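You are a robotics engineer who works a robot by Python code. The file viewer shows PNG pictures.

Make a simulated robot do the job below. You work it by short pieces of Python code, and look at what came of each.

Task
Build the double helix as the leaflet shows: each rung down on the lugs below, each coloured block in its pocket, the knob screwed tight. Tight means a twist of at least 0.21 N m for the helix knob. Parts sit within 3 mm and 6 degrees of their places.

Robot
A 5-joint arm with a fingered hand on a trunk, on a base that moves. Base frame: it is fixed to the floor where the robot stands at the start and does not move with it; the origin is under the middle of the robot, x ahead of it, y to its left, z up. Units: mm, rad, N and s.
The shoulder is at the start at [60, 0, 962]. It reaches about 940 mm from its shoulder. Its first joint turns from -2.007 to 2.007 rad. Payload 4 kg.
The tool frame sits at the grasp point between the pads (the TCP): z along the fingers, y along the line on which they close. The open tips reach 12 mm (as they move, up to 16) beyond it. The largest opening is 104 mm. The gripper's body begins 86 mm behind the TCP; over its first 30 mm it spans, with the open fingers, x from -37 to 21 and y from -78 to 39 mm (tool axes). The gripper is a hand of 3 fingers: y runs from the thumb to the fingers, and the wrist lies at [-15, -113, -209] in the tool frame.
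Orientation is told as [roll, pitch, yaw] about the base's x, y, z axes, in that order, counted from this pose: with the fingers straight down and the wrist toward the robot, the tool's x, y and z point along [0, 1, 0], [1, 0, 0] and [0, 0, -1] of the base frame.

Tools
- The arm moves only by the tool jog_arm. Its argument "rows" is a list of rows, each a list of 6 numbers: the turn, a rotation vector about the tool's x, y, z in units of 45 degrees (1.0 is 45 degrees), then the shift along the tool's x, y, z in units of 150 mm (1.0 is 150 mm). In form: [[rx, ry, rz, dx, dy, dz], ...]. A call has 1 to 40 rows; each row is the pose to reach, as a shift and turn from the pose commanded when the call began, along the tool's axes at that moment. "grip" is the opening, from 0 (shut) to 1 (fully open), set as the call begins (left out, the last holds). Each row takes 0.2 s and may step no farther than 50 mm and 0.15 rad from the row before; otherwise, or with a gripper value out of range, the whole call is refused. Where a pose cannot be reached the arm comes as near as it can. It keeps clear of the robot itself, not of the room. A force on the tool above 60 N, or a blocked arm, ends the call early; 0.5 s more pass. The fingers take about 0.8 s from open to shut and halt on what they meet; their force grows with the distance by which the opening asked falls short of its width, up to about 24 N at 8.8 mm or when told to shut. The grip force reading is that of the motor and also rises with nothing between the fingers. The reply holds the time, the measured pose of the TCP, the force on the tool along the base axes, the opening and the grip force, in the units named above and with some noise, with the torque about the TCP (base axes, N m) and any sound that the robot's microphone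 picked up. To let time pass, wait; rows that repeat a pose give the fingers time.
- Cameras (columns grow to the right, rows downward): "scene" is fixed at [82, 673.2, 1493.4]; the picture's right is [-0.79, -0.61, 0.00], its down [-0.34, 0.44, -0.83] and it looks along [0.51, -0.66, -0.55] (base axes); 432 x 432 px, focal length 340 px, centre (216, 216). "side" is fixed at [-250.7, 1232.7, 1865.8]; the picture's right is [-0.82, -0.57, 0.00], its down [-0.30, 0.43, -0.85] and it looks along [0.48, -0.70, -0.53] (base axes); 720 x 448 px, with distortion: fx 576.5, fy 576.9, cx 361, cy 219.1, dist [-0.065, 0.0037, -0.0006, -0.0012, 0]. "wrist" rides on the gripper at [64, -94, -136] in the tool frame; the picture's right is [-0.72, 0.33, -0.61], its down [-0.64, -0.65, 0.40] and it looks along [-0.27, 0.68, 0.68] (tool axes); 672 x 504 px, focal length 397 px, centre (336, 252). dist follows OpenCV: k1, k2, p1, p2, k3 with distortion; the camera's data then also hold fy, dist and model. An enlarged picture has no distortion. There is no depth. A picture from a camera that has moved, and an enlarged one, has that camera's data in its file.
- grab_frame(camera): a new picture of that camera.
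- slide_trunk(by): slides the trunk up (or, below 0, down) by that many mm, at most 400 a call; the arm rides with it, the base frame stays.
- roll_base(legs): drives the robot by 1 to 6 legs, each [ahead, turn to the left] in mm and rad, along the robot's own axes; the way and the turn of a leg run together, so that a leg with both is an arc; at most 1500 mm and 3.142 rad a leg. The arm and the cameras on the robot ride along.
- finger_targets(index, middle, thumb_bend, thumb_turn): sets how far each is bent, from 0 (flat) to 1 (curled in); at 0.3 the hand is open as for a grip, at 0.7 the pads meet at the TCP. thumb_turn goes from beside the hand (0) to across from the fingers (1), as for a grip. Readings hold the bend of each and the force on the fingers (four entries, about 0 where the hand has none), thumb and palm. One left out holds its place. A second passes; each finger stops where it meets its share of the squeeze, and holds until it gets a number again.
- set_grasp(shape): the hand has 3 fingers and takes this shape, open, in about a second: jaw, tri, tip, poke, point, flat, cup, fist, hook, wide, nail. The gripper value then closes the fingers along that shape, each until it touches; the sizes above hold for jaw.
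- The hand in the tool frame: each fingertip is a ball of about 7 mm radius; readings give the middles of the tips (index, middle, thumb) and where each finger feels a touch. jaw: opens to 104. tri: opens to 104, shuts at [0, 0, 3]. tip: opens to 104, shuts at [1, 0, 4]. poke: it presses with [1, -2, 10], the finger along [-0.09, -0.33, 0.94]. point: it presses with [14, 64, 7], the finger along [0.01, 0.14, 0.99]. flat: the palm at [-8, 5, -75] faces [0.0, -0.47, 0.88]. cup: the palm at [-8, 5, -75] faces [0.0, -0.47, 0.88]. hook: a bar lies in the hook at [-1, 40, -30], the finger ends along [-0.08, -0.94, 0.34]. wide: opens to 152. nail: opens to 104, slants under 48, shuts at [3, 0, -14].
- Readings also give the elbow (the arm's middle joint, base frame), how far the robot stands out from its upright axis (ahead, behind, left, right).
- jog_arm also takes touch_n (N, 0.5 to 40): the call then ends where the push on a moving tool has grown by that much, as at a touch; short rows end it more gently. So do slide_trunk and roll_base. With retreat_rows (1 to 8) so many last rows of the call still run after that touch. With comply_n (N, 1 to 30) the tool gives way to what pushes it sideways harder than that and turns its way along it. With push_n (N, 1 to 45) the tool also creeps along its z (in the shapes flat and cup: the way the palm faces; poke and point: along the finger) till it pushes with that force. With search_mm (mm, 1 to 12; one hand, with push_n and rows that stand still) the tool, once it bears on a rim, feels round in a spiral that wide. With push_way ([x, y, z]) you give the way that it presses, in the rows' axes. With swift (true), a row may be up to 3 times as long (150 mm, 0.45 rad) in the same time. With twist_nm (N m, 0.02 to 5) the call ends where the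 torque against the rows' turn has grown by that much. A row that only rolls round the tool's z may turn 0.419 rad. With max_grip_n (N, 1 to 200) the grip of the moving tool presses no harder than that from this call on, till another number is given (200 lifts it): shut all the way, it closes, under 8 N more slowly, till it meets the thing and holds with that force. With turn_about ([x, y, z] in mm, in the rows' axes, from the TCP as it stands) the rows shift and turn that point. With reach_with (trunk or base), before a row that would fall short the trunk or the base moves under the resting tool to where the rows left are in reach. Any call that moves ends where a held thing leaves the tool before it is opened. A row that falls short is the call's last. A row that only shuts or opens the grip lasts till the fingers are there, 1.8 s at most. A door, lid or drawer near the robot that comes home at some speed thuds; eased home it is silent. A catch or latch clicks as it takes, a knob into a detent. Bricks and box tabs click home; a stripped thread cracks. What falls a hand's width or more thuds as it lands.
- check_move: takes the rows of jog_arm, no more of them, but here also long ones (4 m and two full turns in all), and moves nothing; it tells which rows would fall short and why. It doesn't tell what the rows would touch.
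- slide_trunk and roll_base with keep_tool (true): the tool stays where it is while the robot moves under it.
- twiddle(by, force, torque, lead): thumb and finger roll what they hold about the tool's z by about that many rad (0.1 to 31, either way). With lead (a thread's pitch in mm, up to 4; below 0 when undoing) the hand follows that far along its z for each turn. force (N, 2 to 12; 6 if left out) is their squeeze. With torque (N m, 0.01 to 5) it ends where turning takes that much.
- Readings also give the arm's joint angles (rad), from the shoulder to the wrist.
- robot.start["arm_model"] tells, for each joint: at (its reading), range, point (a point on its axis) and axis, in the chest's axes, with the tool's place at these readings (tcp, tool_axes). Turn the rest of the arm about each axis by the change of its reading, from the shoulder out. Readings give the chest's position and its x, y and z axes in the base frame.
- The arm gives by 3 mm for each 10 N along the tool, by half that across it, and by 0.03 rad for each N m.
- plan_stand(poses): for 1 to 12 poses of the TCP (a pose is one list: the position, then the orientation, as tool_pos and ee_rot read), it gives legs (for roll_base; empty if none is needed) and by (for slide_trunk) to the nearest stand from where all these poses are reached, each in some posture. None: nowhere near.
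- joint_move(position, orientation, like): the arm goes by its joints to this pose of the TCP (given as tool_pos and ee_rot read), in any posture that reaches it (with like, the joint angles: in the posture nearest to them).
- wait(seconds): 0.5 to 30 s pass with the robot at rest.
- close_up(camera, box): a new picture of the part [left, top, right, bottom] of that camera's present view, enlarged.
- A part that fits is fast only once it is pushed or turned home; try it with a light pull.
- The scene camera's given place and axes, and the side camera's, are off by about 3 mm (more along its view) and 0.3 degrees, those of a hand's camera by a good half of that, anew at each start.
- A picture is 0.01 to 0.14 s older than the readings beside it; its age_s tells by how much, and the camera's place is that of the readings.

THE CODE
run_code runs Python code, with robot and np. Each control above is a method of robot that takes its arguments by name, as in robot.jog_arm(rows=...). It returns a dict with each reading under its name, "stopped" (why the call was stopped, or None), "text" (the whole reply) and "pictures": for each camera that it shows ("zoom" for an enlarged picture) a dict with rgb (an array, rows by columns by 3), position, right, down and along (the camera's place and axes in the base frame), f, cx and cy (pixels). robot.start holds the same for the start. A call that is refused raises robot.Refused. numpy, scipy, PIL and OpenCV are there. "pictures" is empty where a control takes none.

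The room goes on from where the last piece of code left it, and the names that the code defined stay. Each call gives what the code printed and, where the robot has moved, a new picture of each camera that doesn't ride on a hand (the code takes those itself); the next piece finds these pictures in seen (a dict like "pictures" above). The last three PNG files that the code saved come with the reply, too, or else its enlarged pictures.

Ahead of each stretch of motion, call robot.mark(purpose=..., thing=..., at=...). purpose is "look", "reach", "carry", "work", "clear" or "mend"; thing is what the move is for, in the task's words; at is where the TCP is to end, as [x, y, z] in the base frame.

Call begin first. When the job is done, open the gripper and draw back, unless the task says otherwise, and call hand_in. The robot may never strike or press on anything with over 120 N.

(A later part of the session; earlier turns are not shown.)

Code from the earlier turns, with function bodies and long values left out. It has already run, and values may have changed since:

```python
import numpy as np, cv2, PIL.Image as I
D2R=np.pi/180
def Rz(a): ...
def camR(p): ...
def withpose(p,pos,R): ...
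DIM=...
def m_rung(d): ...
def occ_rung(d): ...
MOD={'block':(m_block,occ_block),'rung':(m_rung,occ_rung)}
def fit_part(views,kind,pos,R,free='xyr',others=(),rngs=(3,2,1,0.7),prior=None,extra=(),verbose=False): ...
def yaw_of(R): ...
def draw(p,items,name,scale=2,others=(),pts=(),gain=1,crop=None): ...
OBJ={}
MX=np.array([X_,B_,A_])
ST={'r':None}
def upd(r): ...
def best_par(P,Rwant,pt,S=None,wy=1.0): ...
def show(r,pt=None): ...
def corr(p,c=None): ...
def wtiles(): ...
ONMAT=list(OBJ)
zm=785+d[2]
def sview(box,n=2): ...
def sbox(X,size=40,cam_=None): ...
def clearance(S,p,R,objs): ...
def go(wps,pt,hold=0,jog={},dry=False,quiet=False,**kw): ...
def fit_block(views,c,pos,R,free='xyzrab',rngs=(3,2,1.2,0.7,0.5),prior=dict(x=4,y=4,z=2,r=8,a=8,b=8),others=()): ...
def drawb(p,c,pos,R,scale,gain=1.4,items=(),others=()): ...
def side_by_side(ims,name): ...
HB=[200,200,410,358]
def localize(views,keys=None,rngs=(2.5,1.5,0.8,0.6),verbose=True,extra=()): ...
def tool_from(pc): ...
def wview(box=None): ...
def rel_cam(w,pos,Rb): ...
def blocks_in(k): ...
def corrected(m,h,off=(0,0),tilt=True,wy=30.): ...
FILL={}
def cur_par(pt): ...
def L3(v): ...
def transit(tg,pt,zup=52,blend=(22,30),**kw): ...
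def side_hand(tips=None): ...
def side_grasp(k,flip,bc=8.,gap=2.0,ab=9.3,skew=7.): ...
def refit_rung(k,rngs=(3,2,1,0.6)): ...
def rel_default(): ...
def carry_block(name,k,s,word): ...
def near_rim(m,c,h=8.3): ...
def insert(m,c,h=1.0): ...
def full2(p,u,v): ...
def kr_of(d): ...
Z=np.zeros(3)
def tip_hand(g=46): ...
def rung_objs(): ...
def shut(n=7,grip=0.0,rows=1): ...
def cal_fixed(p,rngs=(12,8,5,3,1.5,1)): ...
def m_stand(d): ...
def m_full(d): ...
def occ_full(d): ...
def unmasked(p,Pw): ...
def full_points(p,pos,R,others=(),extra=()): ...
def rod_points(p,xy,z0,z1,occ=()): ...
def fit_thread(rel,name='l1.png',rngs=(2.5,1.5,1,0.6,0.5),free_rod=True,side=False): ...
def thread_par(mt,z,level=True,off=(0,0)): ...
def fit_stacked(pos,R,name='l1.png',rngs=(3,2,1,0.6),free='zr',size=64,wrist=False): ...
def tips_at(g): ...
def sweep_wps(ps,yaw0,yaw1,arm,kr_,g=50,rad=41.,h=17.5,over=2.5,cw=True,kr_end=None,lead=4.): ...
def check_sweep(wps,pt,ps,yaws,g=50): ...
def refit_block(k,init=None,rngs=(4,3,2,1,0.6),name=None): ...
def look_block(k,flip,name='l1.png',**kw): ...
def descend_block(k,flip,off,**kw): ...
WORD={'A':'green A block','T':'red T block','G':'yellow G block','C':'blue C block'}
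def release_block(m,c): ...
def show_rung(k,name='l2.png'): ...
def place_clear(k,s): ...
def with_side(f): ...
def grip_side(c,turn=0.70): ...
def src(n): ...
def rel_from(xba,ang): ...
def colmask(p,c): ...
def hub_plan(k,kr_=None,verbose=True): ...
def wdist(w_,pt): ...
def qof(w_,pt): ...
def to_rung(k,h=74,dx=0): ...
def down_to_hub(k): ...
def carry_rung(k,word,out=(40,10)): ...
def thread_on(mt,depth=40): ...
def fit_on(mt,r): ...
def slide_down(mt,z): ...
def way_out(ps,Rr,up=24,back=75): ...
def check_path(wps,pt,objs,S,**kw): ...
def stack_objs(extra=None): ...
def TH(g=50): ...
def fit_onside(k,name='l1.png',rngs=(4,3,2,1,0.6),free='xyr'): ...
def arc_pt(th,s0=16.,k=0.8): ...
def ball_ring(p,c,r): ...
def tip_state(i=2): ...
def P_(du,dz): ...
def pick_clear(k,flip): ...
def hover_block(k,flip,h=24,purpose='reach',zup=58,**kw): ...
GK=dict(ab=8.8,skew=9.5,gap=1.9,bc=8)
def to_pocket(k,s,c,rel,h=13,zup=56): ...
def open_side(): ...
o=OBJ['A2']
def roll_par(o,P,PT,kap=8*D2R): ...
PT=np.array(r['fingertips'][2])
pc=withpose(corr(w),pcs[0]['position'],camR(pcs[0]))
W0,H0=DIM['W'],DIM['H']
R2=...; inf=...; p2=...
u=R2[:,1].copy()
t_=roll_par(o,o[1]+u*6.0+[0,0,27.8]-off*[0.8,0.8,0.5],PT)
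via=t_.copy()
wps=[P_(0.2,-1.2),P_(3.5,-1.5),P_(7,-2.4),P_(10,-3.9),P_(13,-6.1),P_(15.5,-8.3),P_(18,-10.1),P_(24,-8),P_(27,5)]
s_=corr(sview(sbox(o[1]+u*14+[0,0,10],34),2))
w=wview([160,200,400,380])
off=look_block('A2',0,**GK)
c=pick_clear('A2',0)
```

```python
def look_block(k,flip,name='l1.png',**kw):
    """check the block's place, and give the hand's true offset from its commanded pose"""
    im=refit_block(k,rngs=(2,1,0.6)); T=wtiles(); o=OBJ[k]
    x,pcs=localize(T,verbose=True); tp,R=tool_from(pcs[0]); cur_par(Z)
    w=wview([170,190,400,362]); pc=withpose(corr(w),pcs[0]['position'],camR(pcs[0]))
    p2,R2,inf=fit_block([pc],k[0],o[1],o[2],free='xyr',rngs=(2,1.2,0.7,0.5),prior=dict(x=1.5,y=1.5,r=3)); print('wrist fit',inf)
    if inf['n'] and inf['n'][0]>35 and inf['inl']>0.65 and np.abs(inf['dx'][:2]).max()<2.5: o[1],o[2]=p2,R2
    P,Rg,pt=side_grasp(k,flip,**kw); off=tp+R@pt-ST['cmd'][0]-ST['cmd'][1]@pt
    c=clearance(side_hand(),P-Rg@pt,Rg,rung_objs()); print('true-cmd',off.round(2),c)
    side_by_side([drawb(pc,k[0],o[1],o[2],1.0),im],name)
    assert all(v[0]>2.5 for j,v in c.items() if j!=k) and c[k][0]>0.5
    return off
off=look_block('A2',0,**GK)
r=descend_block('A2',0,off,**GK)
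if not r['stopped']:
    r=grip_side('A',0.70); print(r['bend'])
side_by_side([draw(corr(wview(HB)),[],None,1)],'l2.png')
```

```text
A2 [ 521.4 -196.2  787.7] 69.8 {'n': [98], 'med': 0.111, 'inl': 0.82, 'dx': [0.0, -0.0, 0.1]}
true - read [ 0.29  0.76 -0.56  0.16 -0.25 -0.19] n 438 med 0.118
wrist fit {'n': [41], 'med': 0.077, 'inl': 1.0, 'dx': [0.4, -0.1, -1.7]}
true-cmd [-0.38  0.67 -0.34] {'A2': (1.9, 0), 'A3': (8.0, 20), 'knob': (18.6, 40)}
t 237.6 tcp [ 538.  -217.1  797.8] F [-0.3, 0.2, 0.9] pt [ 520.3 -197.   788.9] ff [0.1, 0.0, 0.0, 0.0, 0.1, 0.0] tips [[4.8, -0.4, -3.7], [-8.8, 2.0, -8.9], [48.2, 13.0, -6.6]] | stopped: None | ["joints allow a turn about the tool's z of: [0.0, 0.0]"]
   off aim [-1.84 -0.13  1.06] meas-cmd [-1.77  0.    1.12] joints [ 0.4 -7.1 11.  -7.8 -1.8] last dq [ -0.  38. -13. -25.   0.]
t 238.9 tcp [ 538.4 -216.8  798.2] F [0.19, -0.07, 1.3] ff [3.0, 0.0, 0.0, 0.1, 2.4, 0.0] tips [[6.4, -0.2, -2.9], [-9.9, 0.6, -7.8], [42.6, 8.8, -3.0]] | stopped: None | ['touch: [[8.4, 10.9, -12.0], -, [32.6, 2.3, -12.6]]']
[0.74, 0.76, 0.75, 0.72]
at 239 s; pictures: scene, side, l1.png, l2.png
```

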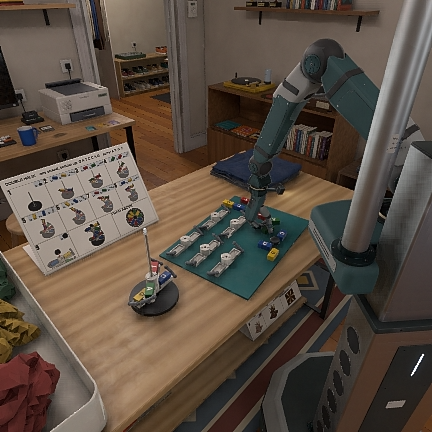

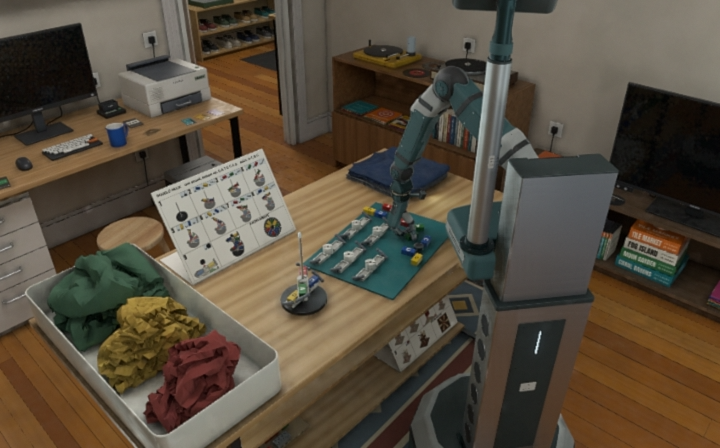

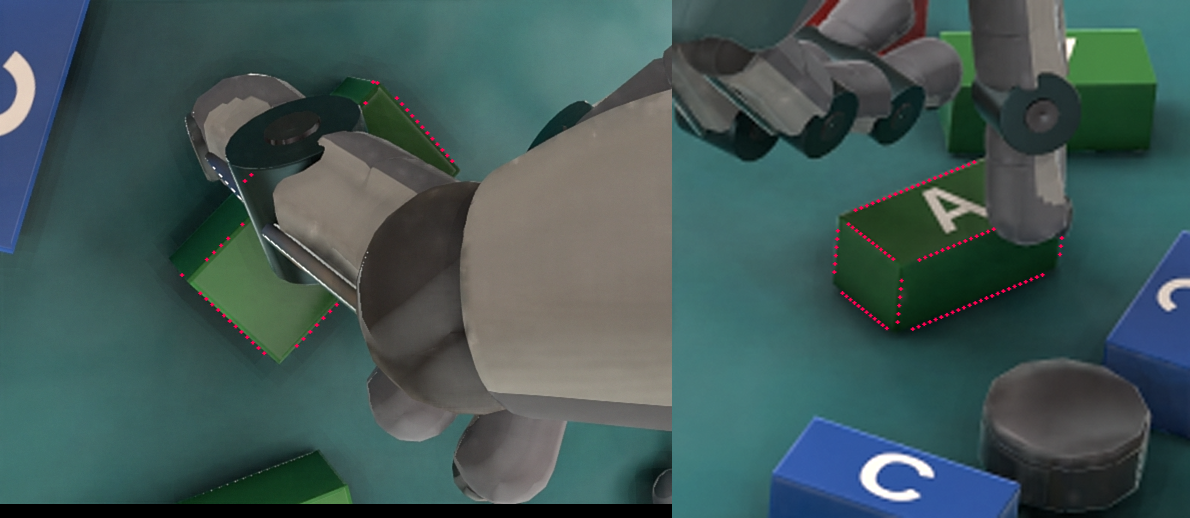

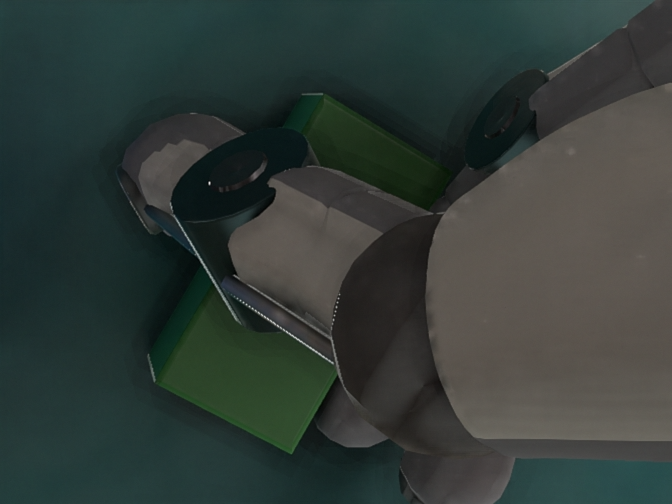

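```python
m=carry_block('A2','R6',-1,WORD['A']); print(ST['r']['bend'])
```

```text
gripped at [23.5  7.1  9.3] {'n': [32], 'med': 0.076, 'inl': 1.0, 'dx': [1.0, 0.7, 2.1]}
tilt left [-0.5  0.1 -0. ] rho 87.0
t 244.6 tcp [ 607.2 -179.3  815. ] F [1.0, -0.6, 0.0] pt [ 629.4 -188.3  804.7] ff [6.6, 0.0, 0.0, 0.1, 6.2, 0.0] tips [[5.4, -1.0, -2.0], [-9.9, 0.6, -7.8], [39.8, 8.2, -5.2]] | stopped: None | ['touch: [[12.8, 10.7, -14.8], -, [33.1, 1.8, -13.1]]', "joints allow a turn about the tool's z of: [0.175, 0.0]"]
   off aim [-0.65 -0.71 -0.47] meas-cmd [-0.34 -0.54 -0.27] joints [ 1.1  0.2  1.1 -1.4  0.7] last dq [ -0.  57. -16. -41.   4.]
scene: rung moved [-0.02 -0.04 -0.03] block height vs wrist fit {'n': [48], 'med': 0.188, 'inl': 0.71, 'dx': [-2.4]}
block in pocket frame: along 2.50 across 0.44 up 15.12 yaw 0.2 roll 0.9 pitch 4.7 | hand [24.4  8.2  7. ] [10.2 -3.3 -5.2] [64] 0.046 | rung {'n': 105, 'med': 0.031, 'inl': 1.0, 'dx': array([-0.07,  0.11, -0.37,  0.12]), 'hub': array([-0.12, -0.43])}
[0.74, 0.76, 0.74, 0.73]
at 245 s; pictures: scene, side, l1.png
```

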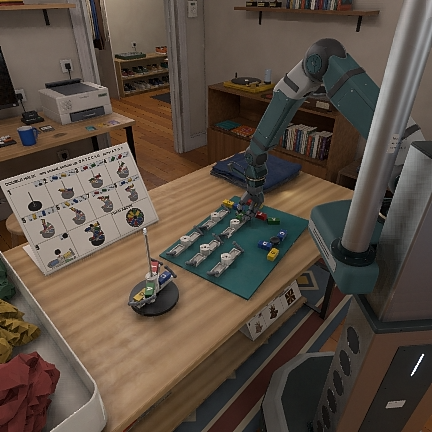

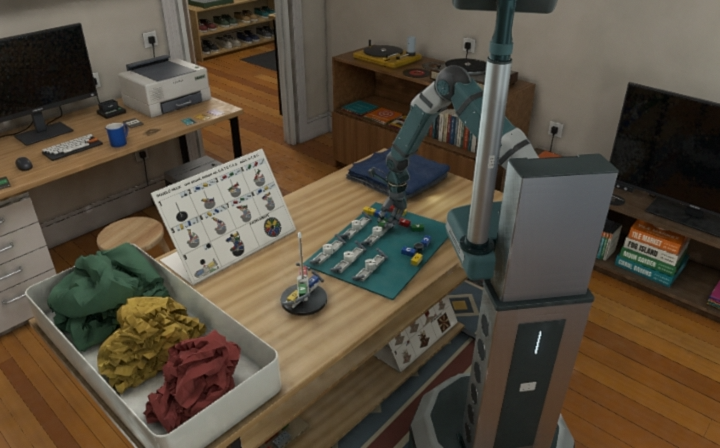

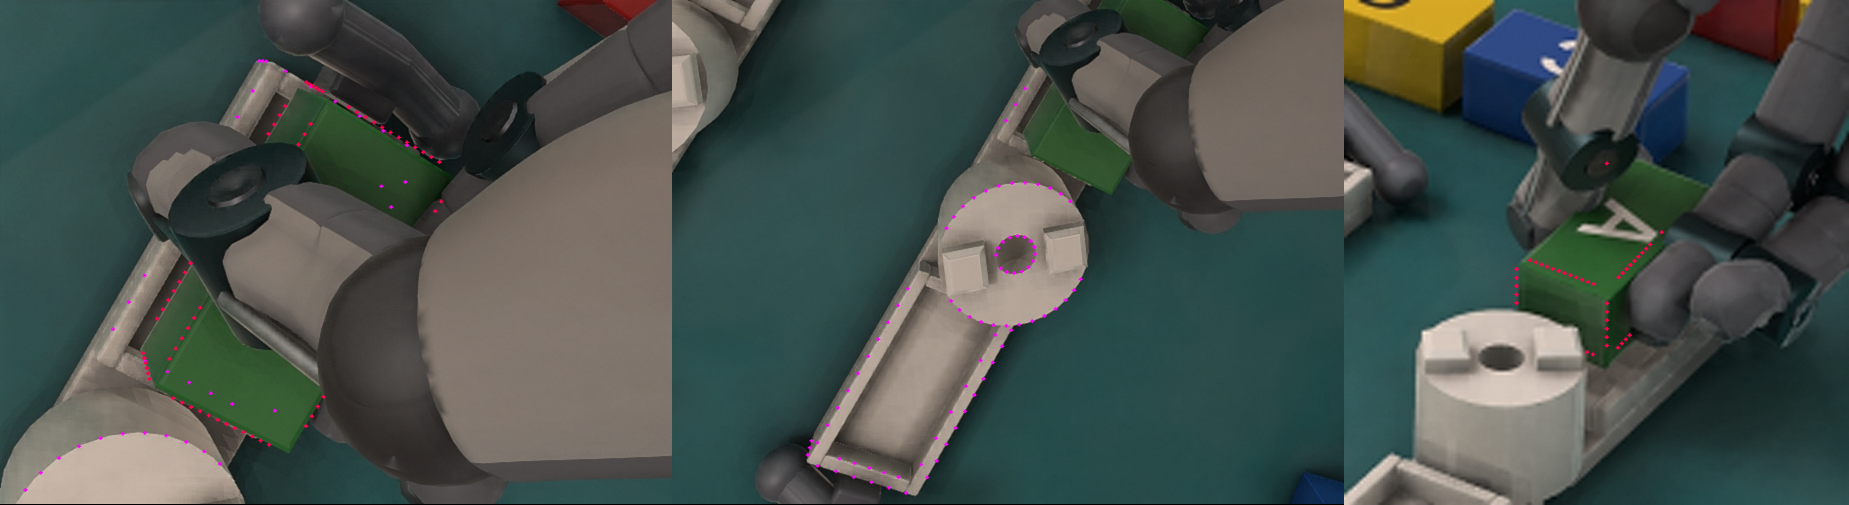

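```python
def measure_place(k,s,c,rel,name='l1.png',br=(1.5,1,0.6,0.5)):
    V=[corr(wview(HB)),corr(wview([60,240,412,504]))]; w=V[0]; tp,R=tool_from(w)
    pos,Rb,inf=fit_block([w],c,tp+R@rel[0],R@rel[1],free='xyrab',rngs=br,prior=dict(x=2,y=2,z=0.7,r=4,a=2,b=2)); rel=rel_cam(w,pos,Rb)
    o=OBJ[k]; oth=[('block',pos,Rb)]+blocks_in(k)
    sv_=corr(sview(sbox(o[1]+[0,0,10],56),2)); p2,R2,i2=fit_part([sv_],'rung',o[1],o[2],others=oth+[OBJ[j] for j in ONMAT if j!=k],rngs=(2,1,0.6))
    if i2['n']>40 and i2['inl']>0.7: o[1],o[2]=p2,R2
    else: print('scene fit of the rung is weak',i2)
    MOD['hub']=(lambda d:(lambda E:E[E[:,2]>20])(m_rung(d)),occ_rung)
    rp,rR,r0=fit_part(V,'hub',o[1],o[2],free='xy',others=oth,rngs=(2.5,1.5,0.7))
    rp,rR,ri=fit_part(V,'rung',rp,rR,free='xyzr',others=oth,rngs=(0.6,0.5),prior=dict(z=0.7,r=0.15)); ri['hub']=r0['dx']
    dR=o[2]@rR.T; V=[withpose(v,o[1]+dR@(v['position']-rp),dR@camR(v)) for v in V]; w=V[0]; rp,rR=o[1],o[2]; tp,R=tool_from(w)
    pos,Rb=tp+R@rel[0],R@rel[1]; s2=corr(sview(sbox(pos+[0,0,10],26),2)); s2['wt']=0.6
    pos,Rb,inf=fit_block([w,s2],c,pos,Rb,rngs=(1.6,1,0.6,0.5),prior=dict(x=2,y=2,z=1.2,r=4,a=2.5,b=2.5),others=[]); rel=rel_cam(w,pos,Rb)
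    Rk=rR@Rz(0 if s>0 else np.pi); e=Rk.T@(pos-rp)-[41.55,0,4.5]; E=Rk.T@Rb
    ang=np.degrees([np.arctan2(E[1,0],E[0,0]),np.arcsin(E[2,1]),np.arcsin(E[2,0])]); M=MX@rel[1]
    print('block in pocket frame: along %.2f across %.2f up %.2f yaw %.1f roll %.1f pitch %.1f'%(*e,*ang),'| hand',(MX@rel[0]).round(1),np.degrees([np.arctan2(M[0,0],M[1,0]),np.arcsin(M[2,1]),np.arcsin(M[2,0])]).round(1),inf,'| rung',i2['dx'],ri['n'],ri['inl'])
    if name: side_by_side([drawb(w,c,pos,Rb,1,gain=1.15,items=[('rung',rp,rR)]),draw(V[1],[('rung',rp,rR)],None,1,others=[('block',pos,Rb)]+blocks_in(k)),drawb(s2,c,pos,Rb,1.17,gain=1.15,others=[o])],name)
    return dict(rel=rel,e=e,ang=ang,Rk=Rk,rung=(rp,rR),tool=(tp,R),k=k,s=s)
m=measure_place('R6',-1,'A',rel_from([23.5,7.5,9.0],[10.2,-3.3,-3]))
m=measure_place('R6',-1,'A',m['rel'])
```

```text
block in pocket frame: along 1.69 across -0.16 up 12.53 yaw -0.3 roll 1.7 pitch 2.0 | hand [23.8  7.5  9.6] [ 9.7 -4.1 -2.5] {'n': [62, 62], 'med': 0.073, 'inl': 0.95, 'dx': [-0.2, 0.1, -0.6, -0.2, 0.5, 0.6]} | rung [-0. -0. -0.] 105 1.0
block in pocket frame: along 1.68 across -0.17 up 12.50 yaw -0.3 roll 1.6 pitch 2.1 | hand [23.8  7.5  9.6] [ 9.7 -3.9 -2.5] {'n': [62, 61], 'med': 0.061, 'inl': 0.96, 'dx': [-0.0, -0.0, -0.0, -0.0, 0.2, -0.6]} | rung [-0. -0. -0.] 106 1.0
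at 245 s; pictures: l1.png
```

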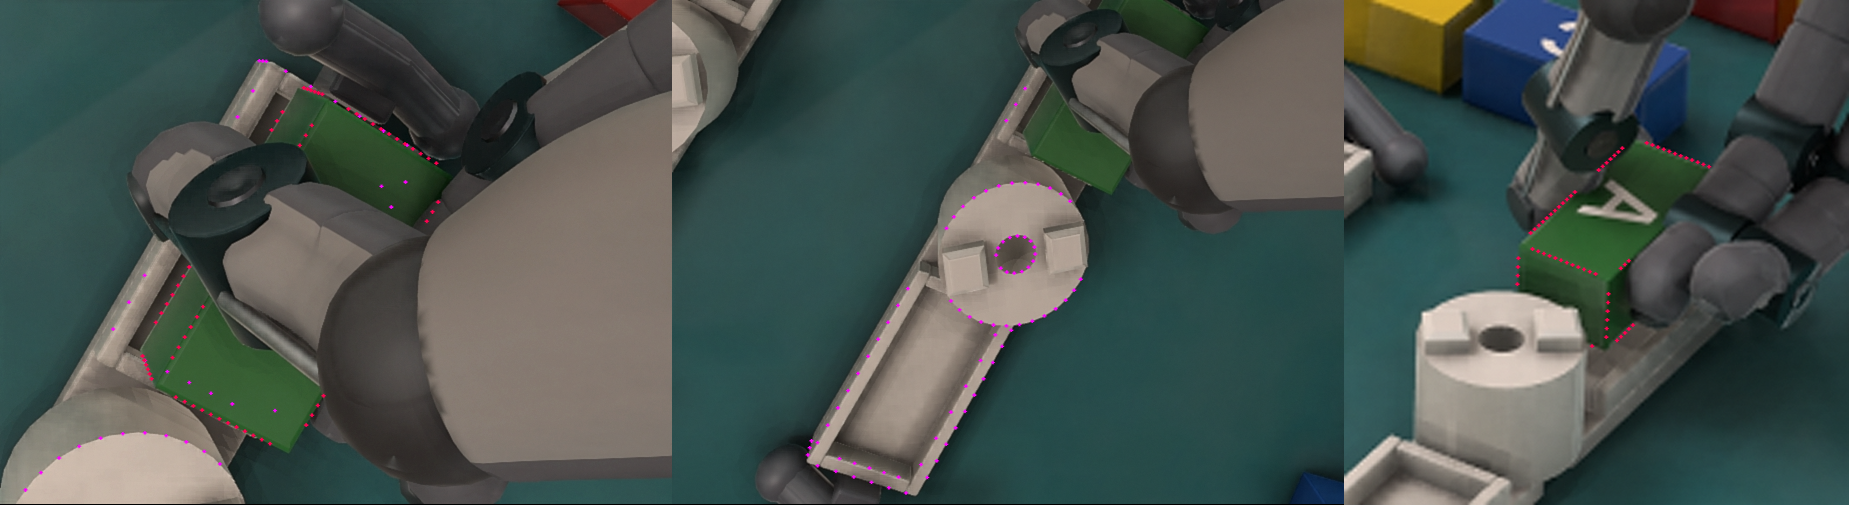

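```python
def near_rim(m,c,h=8.6):
    t_=corrected(m,h,tilt=abs(m['ang'][1])>2.5); via=t_.copy(); via[2]+=min(2,max(0.5,(m['e'][2]-h)/2))
    r=go([via,t_],m['rel'][0],blend=2,vmax=5,jog=dict(touch_n=2))
    return measure_place(m['k'],m['s'],c,m['rel'])
def lined_up(m): return np.abs(m['e'][:2]).max()<1.6 and abs(m['ang'][0])<1.2 and abs(m['ang'][1])<4 and abs(m['ang'][2])<4 and 6<m['e'][2]<11
def put_in(m,c):
    if not lined_up(m): m=near_rim(m,c)
    if lined_up(m): m=insert(m,c,h=2.3)
    else: print('NOT lined up')
    return m
m=put_in(m,'A')
```

```text
t 245.2 tcp [ 609.3 -176.7  810.9] F [0.1, -0.4, -0.4] pt [ 631.7 -186.8  800.3] ff [6.6, 0.1, 0.0, 0.1, 6.2, 0.0] tips [[5.4, -1.0, -2.0], [-9.9, 0.6, -7.8], [39.8, 8.2, -5.2]] | stopped: None | ['touch: [[13.0, 11.7, -15.3], -, [33.0, 1.4, -13.1]]', "joints allow a turn about the tool's z of: [0.175, 0.0]"]
   off aim [ 1.8   0.55 -0.4 ] meas-cmd [ 1.74  0.54 -0.45] joints [-1.8  3.  -4.6 -0.8  0.4] last dq [-3.  6. -3. -2. -4.]
block in pocket frame: along -0.45 across 0.24 up 8.28 yaw -0.0 roll 1.4 pitch 1.3 | hand [23.6  7.1 10.1] [ 9.6 -3.7 -1.7] {'n': [62, 58], 'med': 0.062, 'inl': 0.97, 'dx': [-0.1, 0.1, -0.5, -0.6, 0.1, 2.4]} | rung [-0. -0. -0.] 107 0.99
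t 246.3 tcp [ 607.9 -178.3  805.3] F [0.0, 0.9, -0.1] pt [ 630.1 -188.   794.2] ff [6.6, 0.1, 0.1, 0.0, 6.3, 0.1] tips [[5.4, -1.0, -2.0], [-9.9, 0.6, -7.8], [39.8, 8.2, -5.2]] | stopped: None | ['touch: [[13.2, 10.6, -14.9], -, [33.3, 2.1, -13.2]]', "joints allow a turn about the tool's z of: [0.175, 0.0]"]
   off aim [ 0.54 -0.57 -0.13] meas-cmd [ 0.52 -0.63 -0.04] joints [ 1.2  0.8 -1.6 -0.2 -2. ] last dq [-0.  8. -3. -5.  0.]
block in pocket frame: along 0.14 across -0.19 up 2.48 yaw -0.1 roll 1.5 pitch 1.1 | hand [23.7  7.1 10.1] [ 9.5 -3.9 -1.6] {'n': [62, 45], 'med': 0.082, 'inl': 0.95, 'dx': [0.0, 0.1, -0.0, -0.6, 0.2, 1.8]} | rung [-0.07 -0.06 -0.03] 104 1.0
at 246 s; pictures: scene, side, l1.png
```

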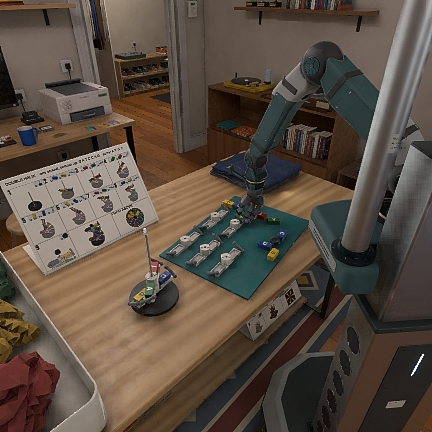

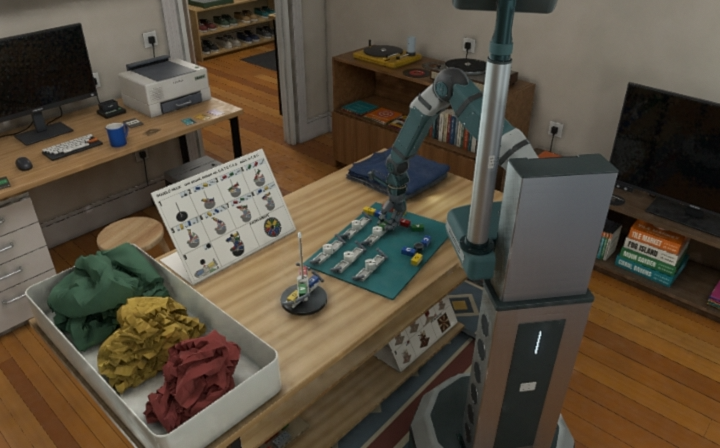

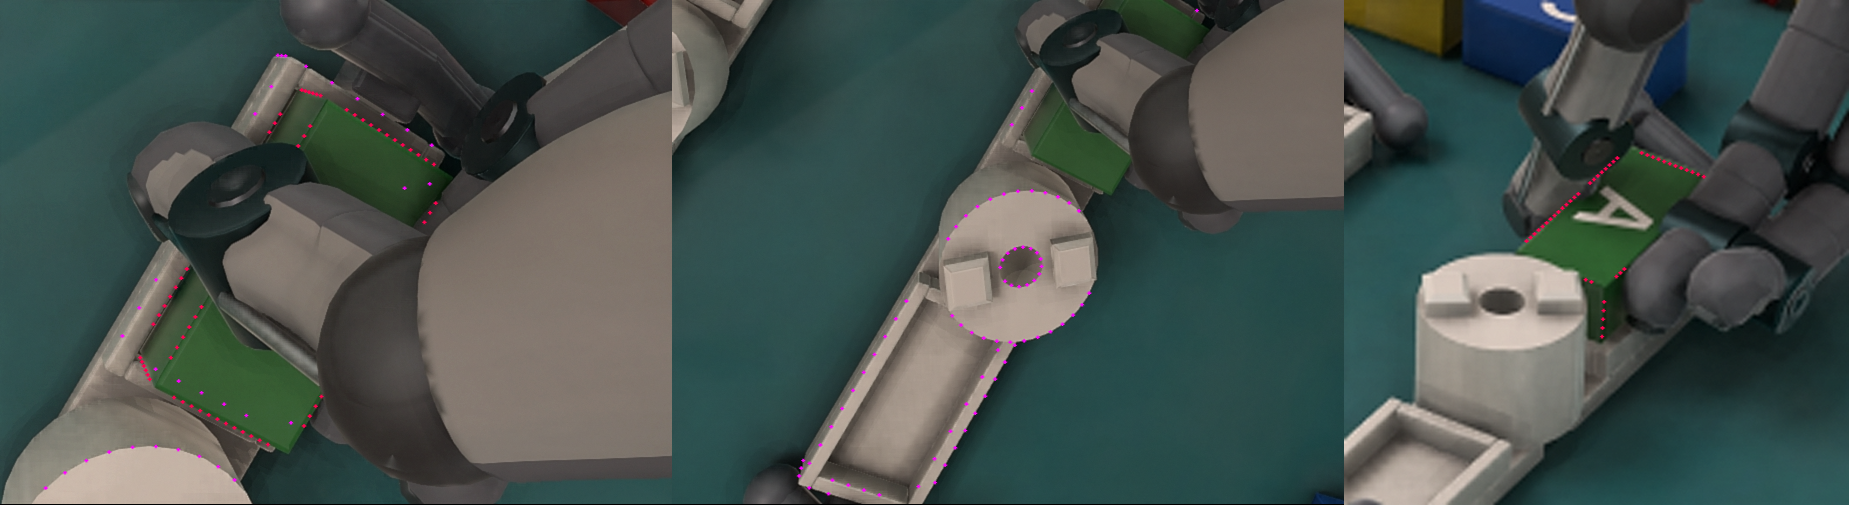

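```python
release_block(m,'A')
if ST['r']['finger forces'][4]<0.6:
    off=hover_block('T2',0,**GK); show_rung('R6')
```

```text
t 247.6 tcp [ 608.  -178.3  805.5] F [-0.07, 0.23, -0.25] ff [2.7, 0.0, 0.0, 0.1, 1.6, 0.0] tips [[4.9, -0.6, -0.5], [-9.9, 0.6, -7.8], [41.6, 12.3, -3.5]] | stopped: None | ['touch: [[9.0, 11.1, -14.6], -, [34.3, 5.6, -13.1]]']
[0.73, 0.76, 0.76, 0.69]
at 248 s; pictures: scene, side
```

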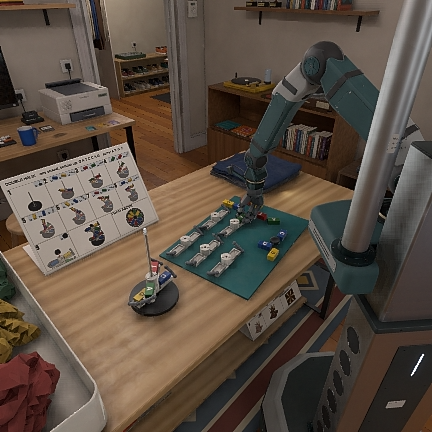

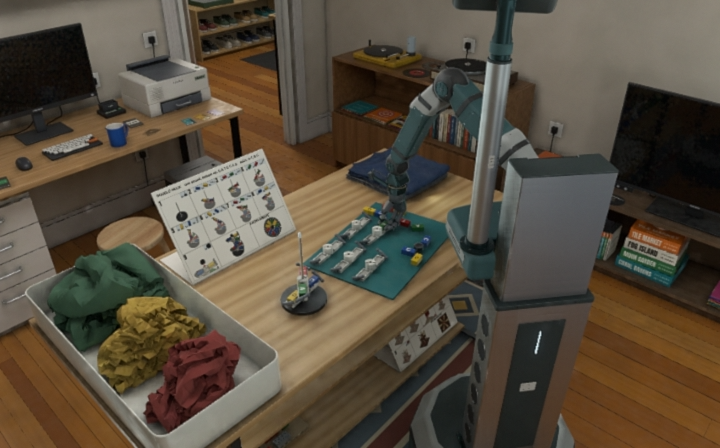

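```python
r=upd(robot.finger_targets(thumb_turn=0.55)); show(r); print(r['bend'])
if ST['r']['finger forces'][4]<0.6:
    off=hover_block('T2',0,**GK); print(ST['r']['bend']); show_rung('R6')
```

```text
t 248.9 tcp [ 607.9 -178.5  805.1] F [-0.27, 0.35, 1.39] ff [3.1, 0.0, 0.0, 0.1, 2.5, 0.0] tips [[4.8, -0.9, -2.2], [-9.9, 0.6, -7.8], [42.8, 13.9, 0.1]] | stopped: None | ['touch: [[10.1, 12.8, -15.5], -, [34.3, 7.9, -13.6]]']
[0.74, 0.76, 0.7, 0.68]
at 249 s; pictures: scene, side
```

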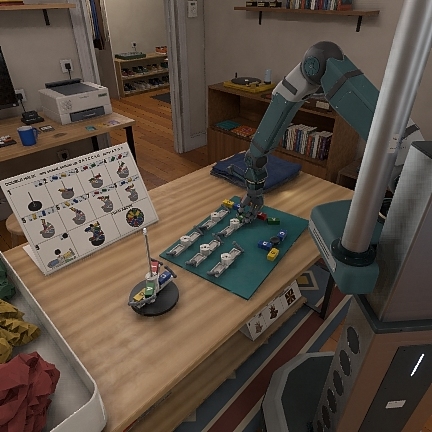

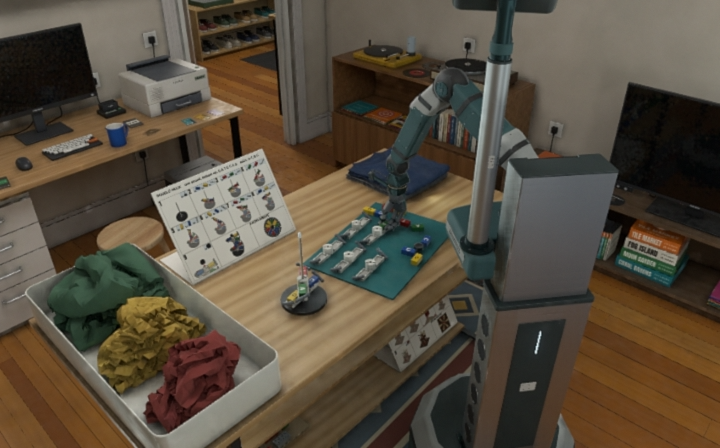

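```python
r=upd(robot.finger_targets(thumb_bend=0.69,thumb_turn=0.55)); show(r); print(r['bend'])
show_rung('R6')
```

```text
t 250.0 tcp [ 608.1 -176.2  805.2] F [-0.18, 0.21, 0.33] ff [0.0, 0.1, 0.0, 0.0, 0.0, 0.0] tips [[4.8, -0.9, -2.2], [-9.9, 0.6, -7.8], [54.6, -1.4, -12.2]] | stopped: None | []
[0.74, 0.76, 0.7, 0.6]
R6 [ 630.5 -148.3  787.7] 96.4 {'n': 84, 'med': 0.071, 'inl': 0.73, 'dx': array([ 2.87, -2.08,  3.35])}
  block -1 A height/tilts off the seat {'n': [36], 'med': 0.342, 'inl': 0.38, 'dx': [-1.9, 7.4, 8.9]}
at 250 s; pictures: scene, side, l2.png
```

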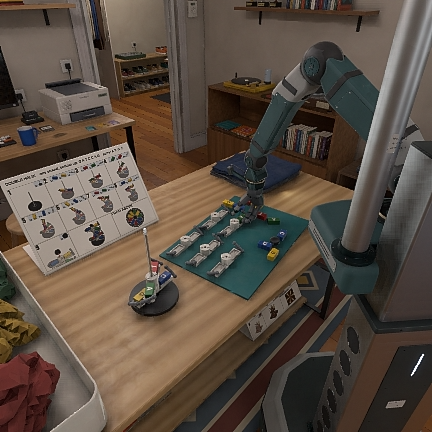

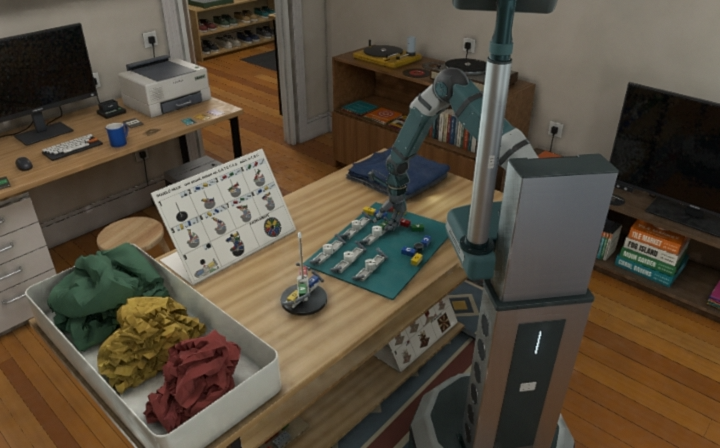

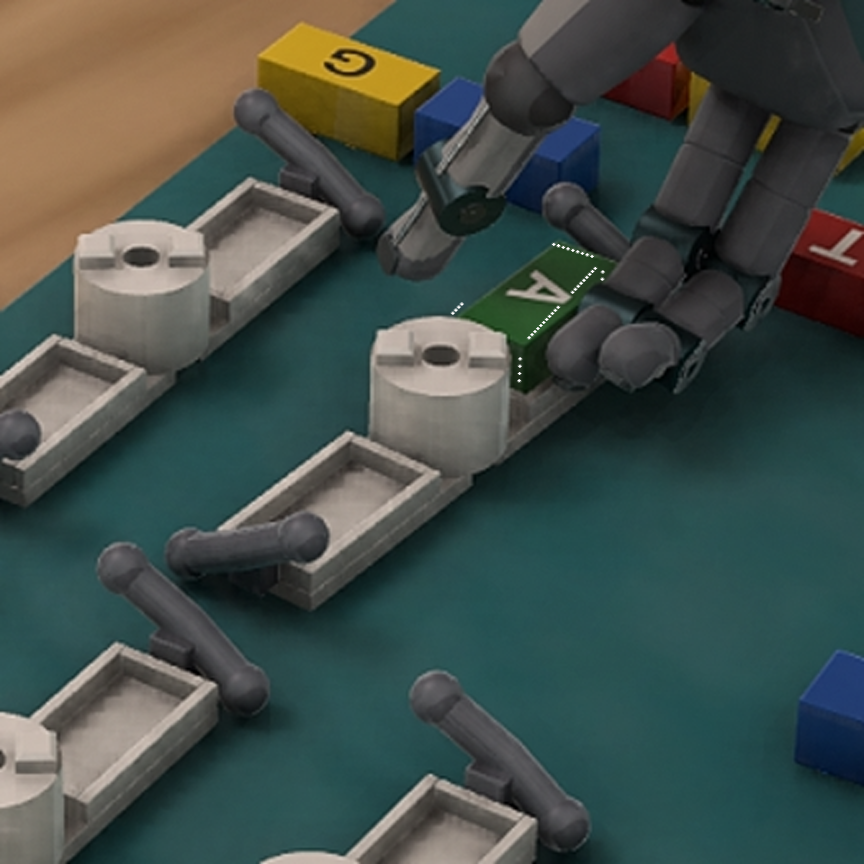

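```python
def refit_rung(k,rngs=(3,2,1,0.6),wide=False):
    o=OBJ[k]; s_=corr(sview(sbox(o[1]+[0,0,10],56),2)); best=None
    for dy in (0,-5,5,-10,10,-15):
        R0_=Rz(dy*D2R)@o[2]; oth=[('block',o[1]+R0_@np.array([s*41.55,0,4.5]),R0_) for s in FILL.get(k,{})]
        p2,R2,i2=fit_part([s_],'rung',o[1],R0_,others=oth+[OBJ[j] for j in ONMAT if j!=k],rngs=rngs)
        if best is None or i2['n']*i2['inl']>best[2]['n']*best[2]['inl']: best=(p2,R2,i2)
        if dy==0 and i2['inl']>0.85 and not wide: break
    p2,R2,i2=best; print(k,p2.round(1),round(yaw_of(R2),1),i2)
    if i2['n']>40 and i2['inl']>0.7: o[1],o[2]=p2,R2
refit_rung('R6',wide=True); show_rung('R6')
```

```text
R6 [ 630.6 -148.3  787.7] 88.5 {'n': 91, 'med': 0.042, 'inl': 0.96, 'dx': array([ 0.04,  0.04, -2.89])}
R6 [ 630.6 -148.3  787.7] 88.5 {'n': 91, 'med': 0.041, 'inl': 0.95, 'dx': array([ 0.,  0., -0.])}
  block -1 A height/tilts off the seat {'n': [47], 'med': 0.044, 'inl': 0.84, 'dx': [1.5, 4.8, -0.1]}
at 250 s; pictures: l2.png
```

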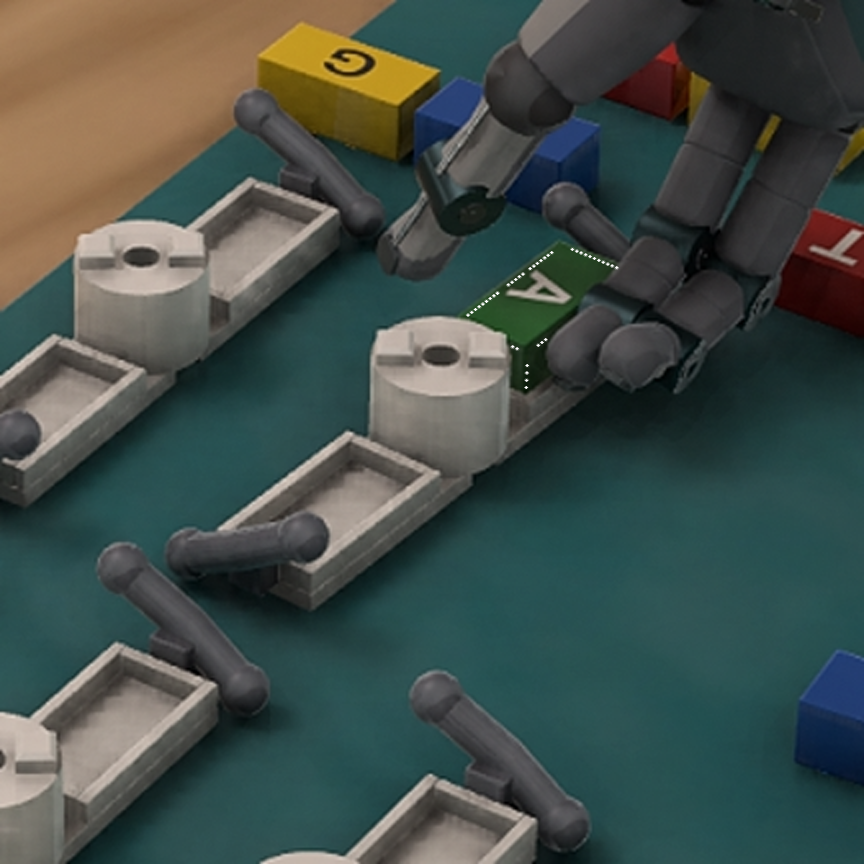

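```python
OPEN_T=np.array([[5.0,-0.8,-2.8],[-9.8,1,-8.5],[48.6,12.5,-6.2]])@MX
def hover_block(k,flip,h=24,purpose='reach',zup=58,shape=True,**kw):
    P,R,pt=side_grasp(k,flip,**kw); c=clearance(side_hand(OPEN_T),P-R@pt,R,rung_objs()); print('plan',c)
    assert all(v[0]>2.5 for j,v in c.items() if j!=k)
    tg,err=best_par(P+[0,0,h],R,pt); robot.mark(purpose=purpose,thing=WORD[k[0]],at=L3(P-R@pt))
    cur=cur_par(pt); a=cur.copy(); a[2]=max(cur[2],zm+zup); b=tg.copy(); b[2]=max(zm+zup,tg[2]+1); wps=[a,b,tg] if a[2]>cur[2]+1 else [b,tg]
    bl=[min(22,zup-20),30][-(len(wps)-1):]
    r=go(wps,pt,blend=bl)
    if shape and np.abs((np.array(r['fingertips'])-OPEN_T)@MX.T).max()>2.6:
        r=upd(robot.finger_targets(index=0.745,middle=0.76,thumb_bend=0.78,thumb_turn=0.55)); show(r); print(r['bend'])
    return look_block(k,flip,**kw)
def release_block(m,c):
    robot.mark(purpose='clear',thing=WORD[c],at=L3(np.array(ST['r']['tool_pos'])+[0,0,45]))
    r=upd(robot.finger_targets(thumb_bend=round(ST['r']['bend'][2]-0.015,3),thumb_turn=0.55)); show(r); print(r['bend']); FILL.setdefault(m['k'],{})[m['s']]=c
    return r['finger forces'][4]<0.5
off=hover_block('T2',0,**GK); show_rung('R6')
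```

```text
plan {'T2': (1.6, 0), 'G1': (8.7, 0), 'C1': (16.1, 40)}
t 253.9 tcp [ 676.1 -337.9  818.5] F [0.3, -0.4, -0.6] pt [ 687.3 -313.5  809.7] ff [0.0, 0.0, 0.1, 0.0, 0.0, 0.0] tips [[4.8, -0.9, -2.2], [-9.9, 0.6, -7.8], [55.6, -2.2, -13.2]] | stopped: None | ["joints allow a turn about the tool's z of: [0.0, 0.0]"]
   off aim [-0.03 -1.39 -1.97] meas-cmd [-0.5  -1.67 -1.76] joints [ 2.9  3.7 -1.6 -2.6 -2.7] last dq [  1.  51. -30. -22. -26.]
t 254.7 tcp [ 676.2 -337.8  818.5] F [-0.05, -0.14, 0.16] ff [0.1, 0.0, 0.0, 0.0, 0.1, 0.0] tips [[4.8, -0.9, -2.2], [-9.9, 0.6, -7.8], [49.0, 13.5, -6.5]] | stopped: None | []
[0.74, 0.76, 0.77, 0.62]
T2 [ 687.4 -312.1  787.7] 1.8 {'n': [88], 'med': 0.105, 'inl': 0.88, 'dx': [0.1, 0.1, -0.4]}
true - read [ 0.72  0.53  0.16 -0.08  0.04 -0.12] n 133 med 0.088
wrist fit {'n': [50], 'med': 0.046, 'inl': 1.0, 'dx': [0.2, -0.3, 0.9]}
true-cmd [ 0.49 -1.13 -0.6 ] {'T2': (1.8, 0), 'G1': (9.2, 0), 'C1': (16.1, 40)}
R6 [ 630.6 -148.3  787.7] 88.6 {'n': 107, 'med': 0.043, 'inl': 0.87, 'dx': array([0.05, 0.01, 0.08])}
  block -1 A height/tilts off the seat {'n': [72], 'med': 0.099, 'inl': 0.75, 'dx': [1.6, -1.2, -0.3]}
at 255 s; pictures: scene, side, l1.png, l2.png
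```

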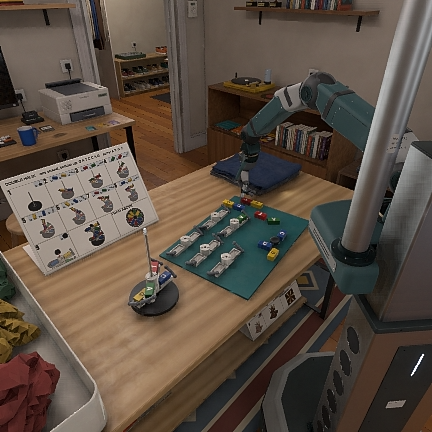

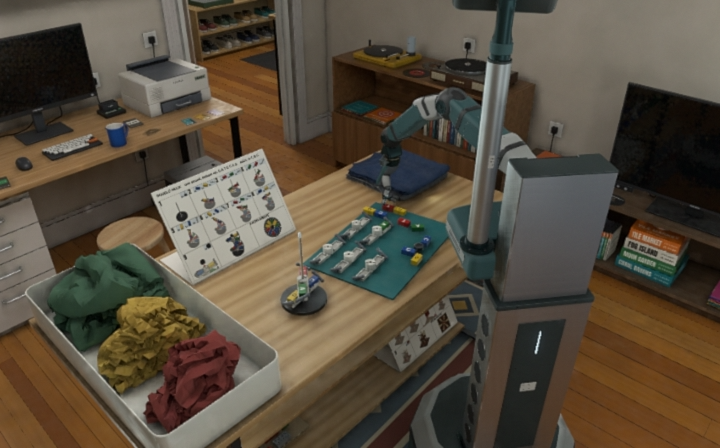

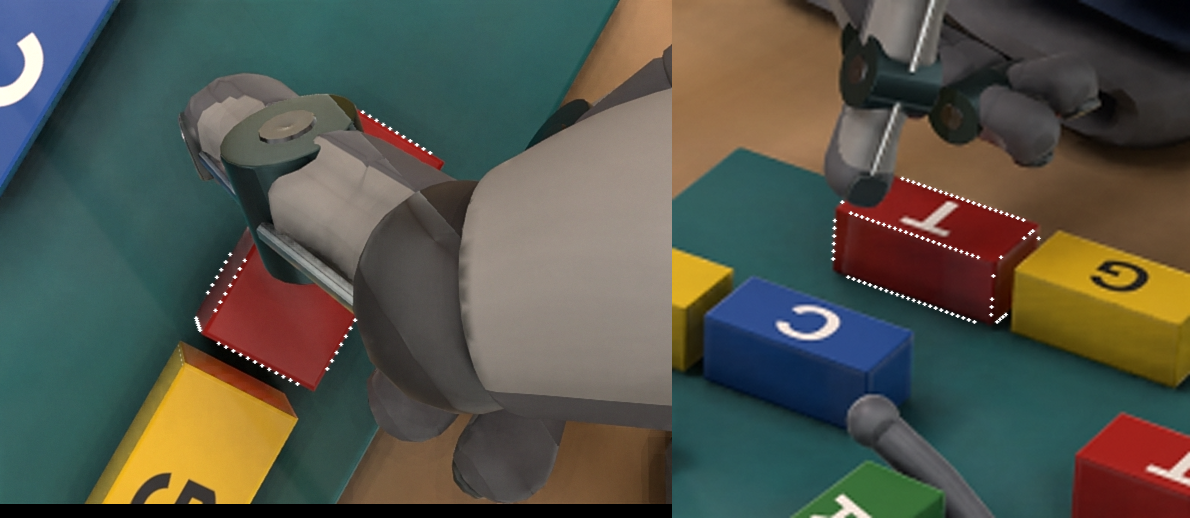

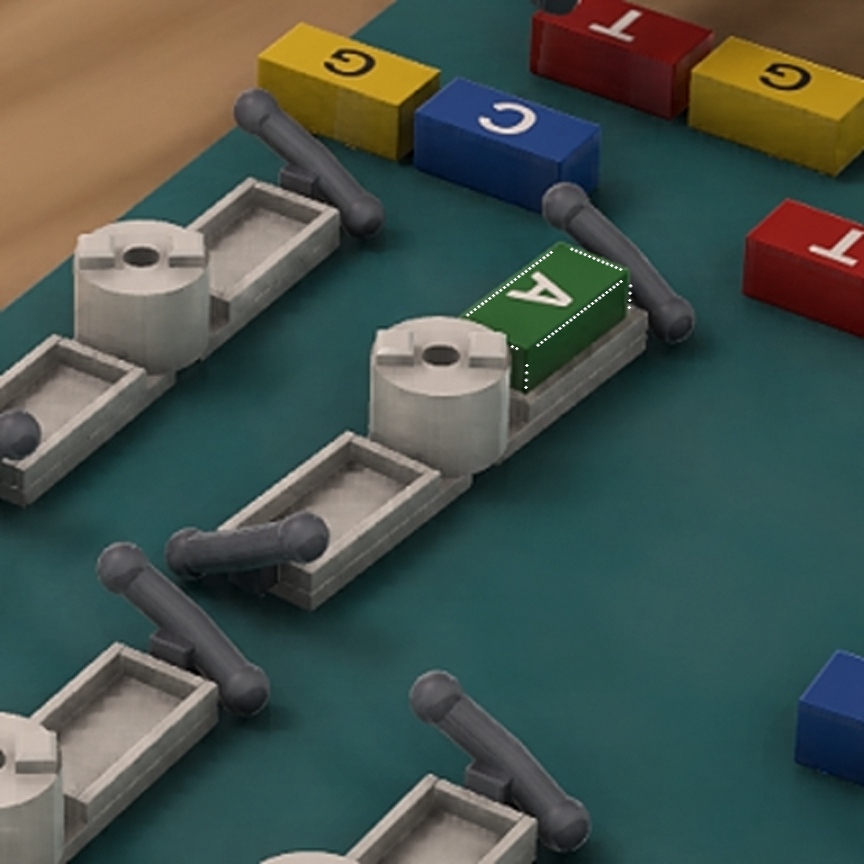

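```python
def pick_and_carry(name,flip,off,k,s):
    r=descend_block(name,flip,off,**GK)
    if r['stopped']: return None
    r=grip_side(name[0],0.70); print(r['bend']); f=r['finger forces']
    if not (1.8<min(f[0],f[4]) and max(f[0],f[4])<7):
        print('GRIP FORCE OUT OF RANGE'); side_by_side([draw(corr(wview(HB)),[],None,1)],'l2.png'); return None
    m=carry_block(name,k,s,WORD[name[0]]); print(ST['r']['bend']); return m
m=pick_and_carry('T2',0,off,'R6',1)
```

```text
t 256.1 tcp [ 674.4 -337.7  796.5] F [0.2, 0.0, -0.2] pt [ 685.4 -313.2  787.7] ff [0.1, 0.1, 0.0, 0.0, 0.0, 0.0] tips [[4.8, -0.9, -2.2], [-9.9, 0.6, -7.8], [49.0, 13.5, -6.5]] | stopped: None | ["joints allow a turn about the tool's z of: [0.0, 0.0]"]
   off aim [-1.83 -1.8  -0.28] meas-cmd [-1.74 -1.81 -0.14] joints [ 3.8 -2.3  5.4 -3.  -3.9] last dq [ -0.  34. -17. -17.  -0.]
t 257.2 tcp [ 675.7 -337.   797.1] F [0.2, -0.02, 1.46] ff [7.9, 0.1, 0.1, 0.0, 7.2, 0.0] tips [[5.8, -0.2, -3.0], [-9.9, 0.6, -7.8], [39.0, 8.2, -4.4]] | stopped: None | ['touch: [[12.4, 10.6, -13.9], -, [33.0, 1.7, -11.6]]']
[0.74, 0.76, 0.76, 0.75]
GRIP FORCE OUT OF RANGE
at 257 s; pictures: scene, side, l2.png
```

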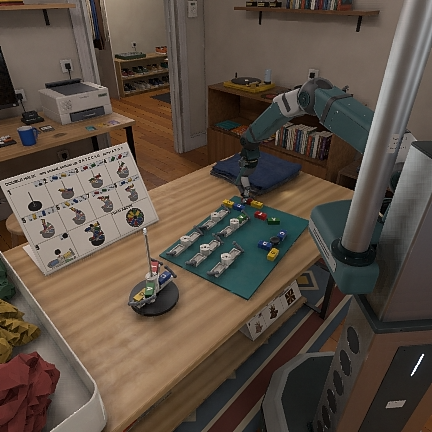

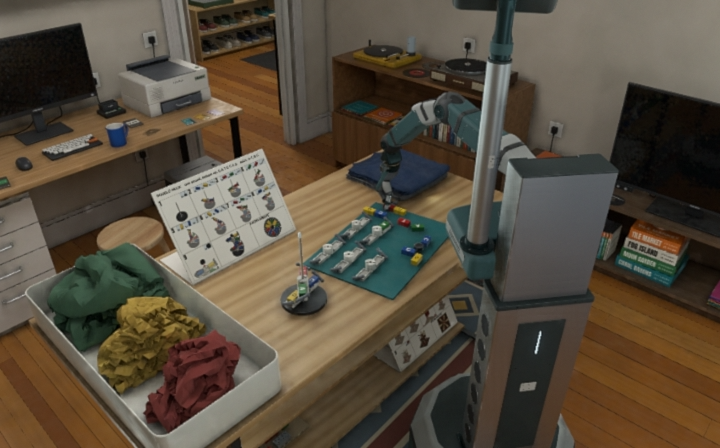

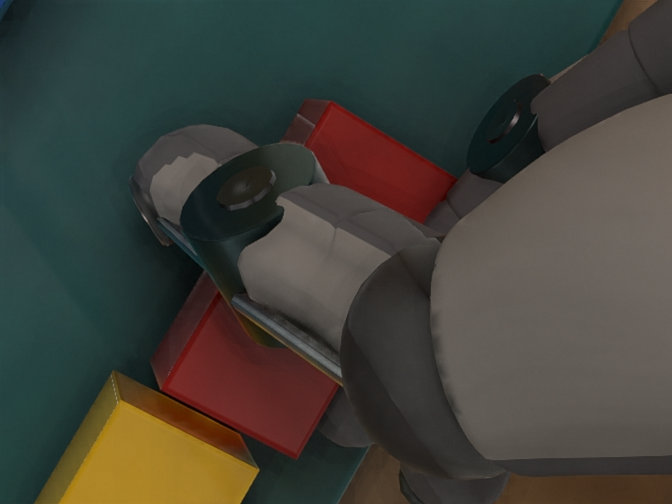

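```python
m=carry_block('T2','R6',1,WORD['T']); print(ST['r']['bend'])
```

```text
gripped at [22.2  6.8  9.3] {'n': [61], 'med': 0.089, 'inl': 0.89, 'dx': [0.6, -1.9, 3.0]}
tilt left [0.3 0.  0. ] rho -72.0
t 261.0 tcp [ 650.5 -117.6  821.6] F [-0.2, 0.9, 0.8] pt [ 630.5 -106.9  811.5] ff [0.0, 0.1, 0.1, 0.1, 0.1, 0.0] tips [[4.9, -0.2, -3.1], [-9.9, 0.6, -7.8], [35.8, 3.3, -3.0]] | stopped: stopped in row 16: the held thing left the tool; the commanded pose is now the measured one | ["joints allow a turn about the tool's z of: [0.0, 0.0]", 'stopped in row 16: the held thing left the tool; the commanded pose is now the measured one']
   off aim [-1.08 -0.16  6.29] meas-cmd [-1.47  0.14  0.02] joints [-0.3 -4.7  9.9 -8.5  3.3] last dq [ -2.  54. -16. -38.  -3.]
block in pocket frame: along 0.44 across 2.70 up 19.24 yaw 6.8 roll 3.1 pitch -0.3 | hand [23.9  6.6  9.2] [17.2 -5.5  0.3] {'n': [4, 14], 'med': 0.084, 'inl': 0.92, 'dx': [0.2, 1.1, 0.0, -0.0, 2.9, 0.5]} | rung [ 0.53  0.7  -0.47] 77 0.99
[0.74, 0.76, 0.72, 0.77]
at 261 s; pictures: scene, side, l1.png
```

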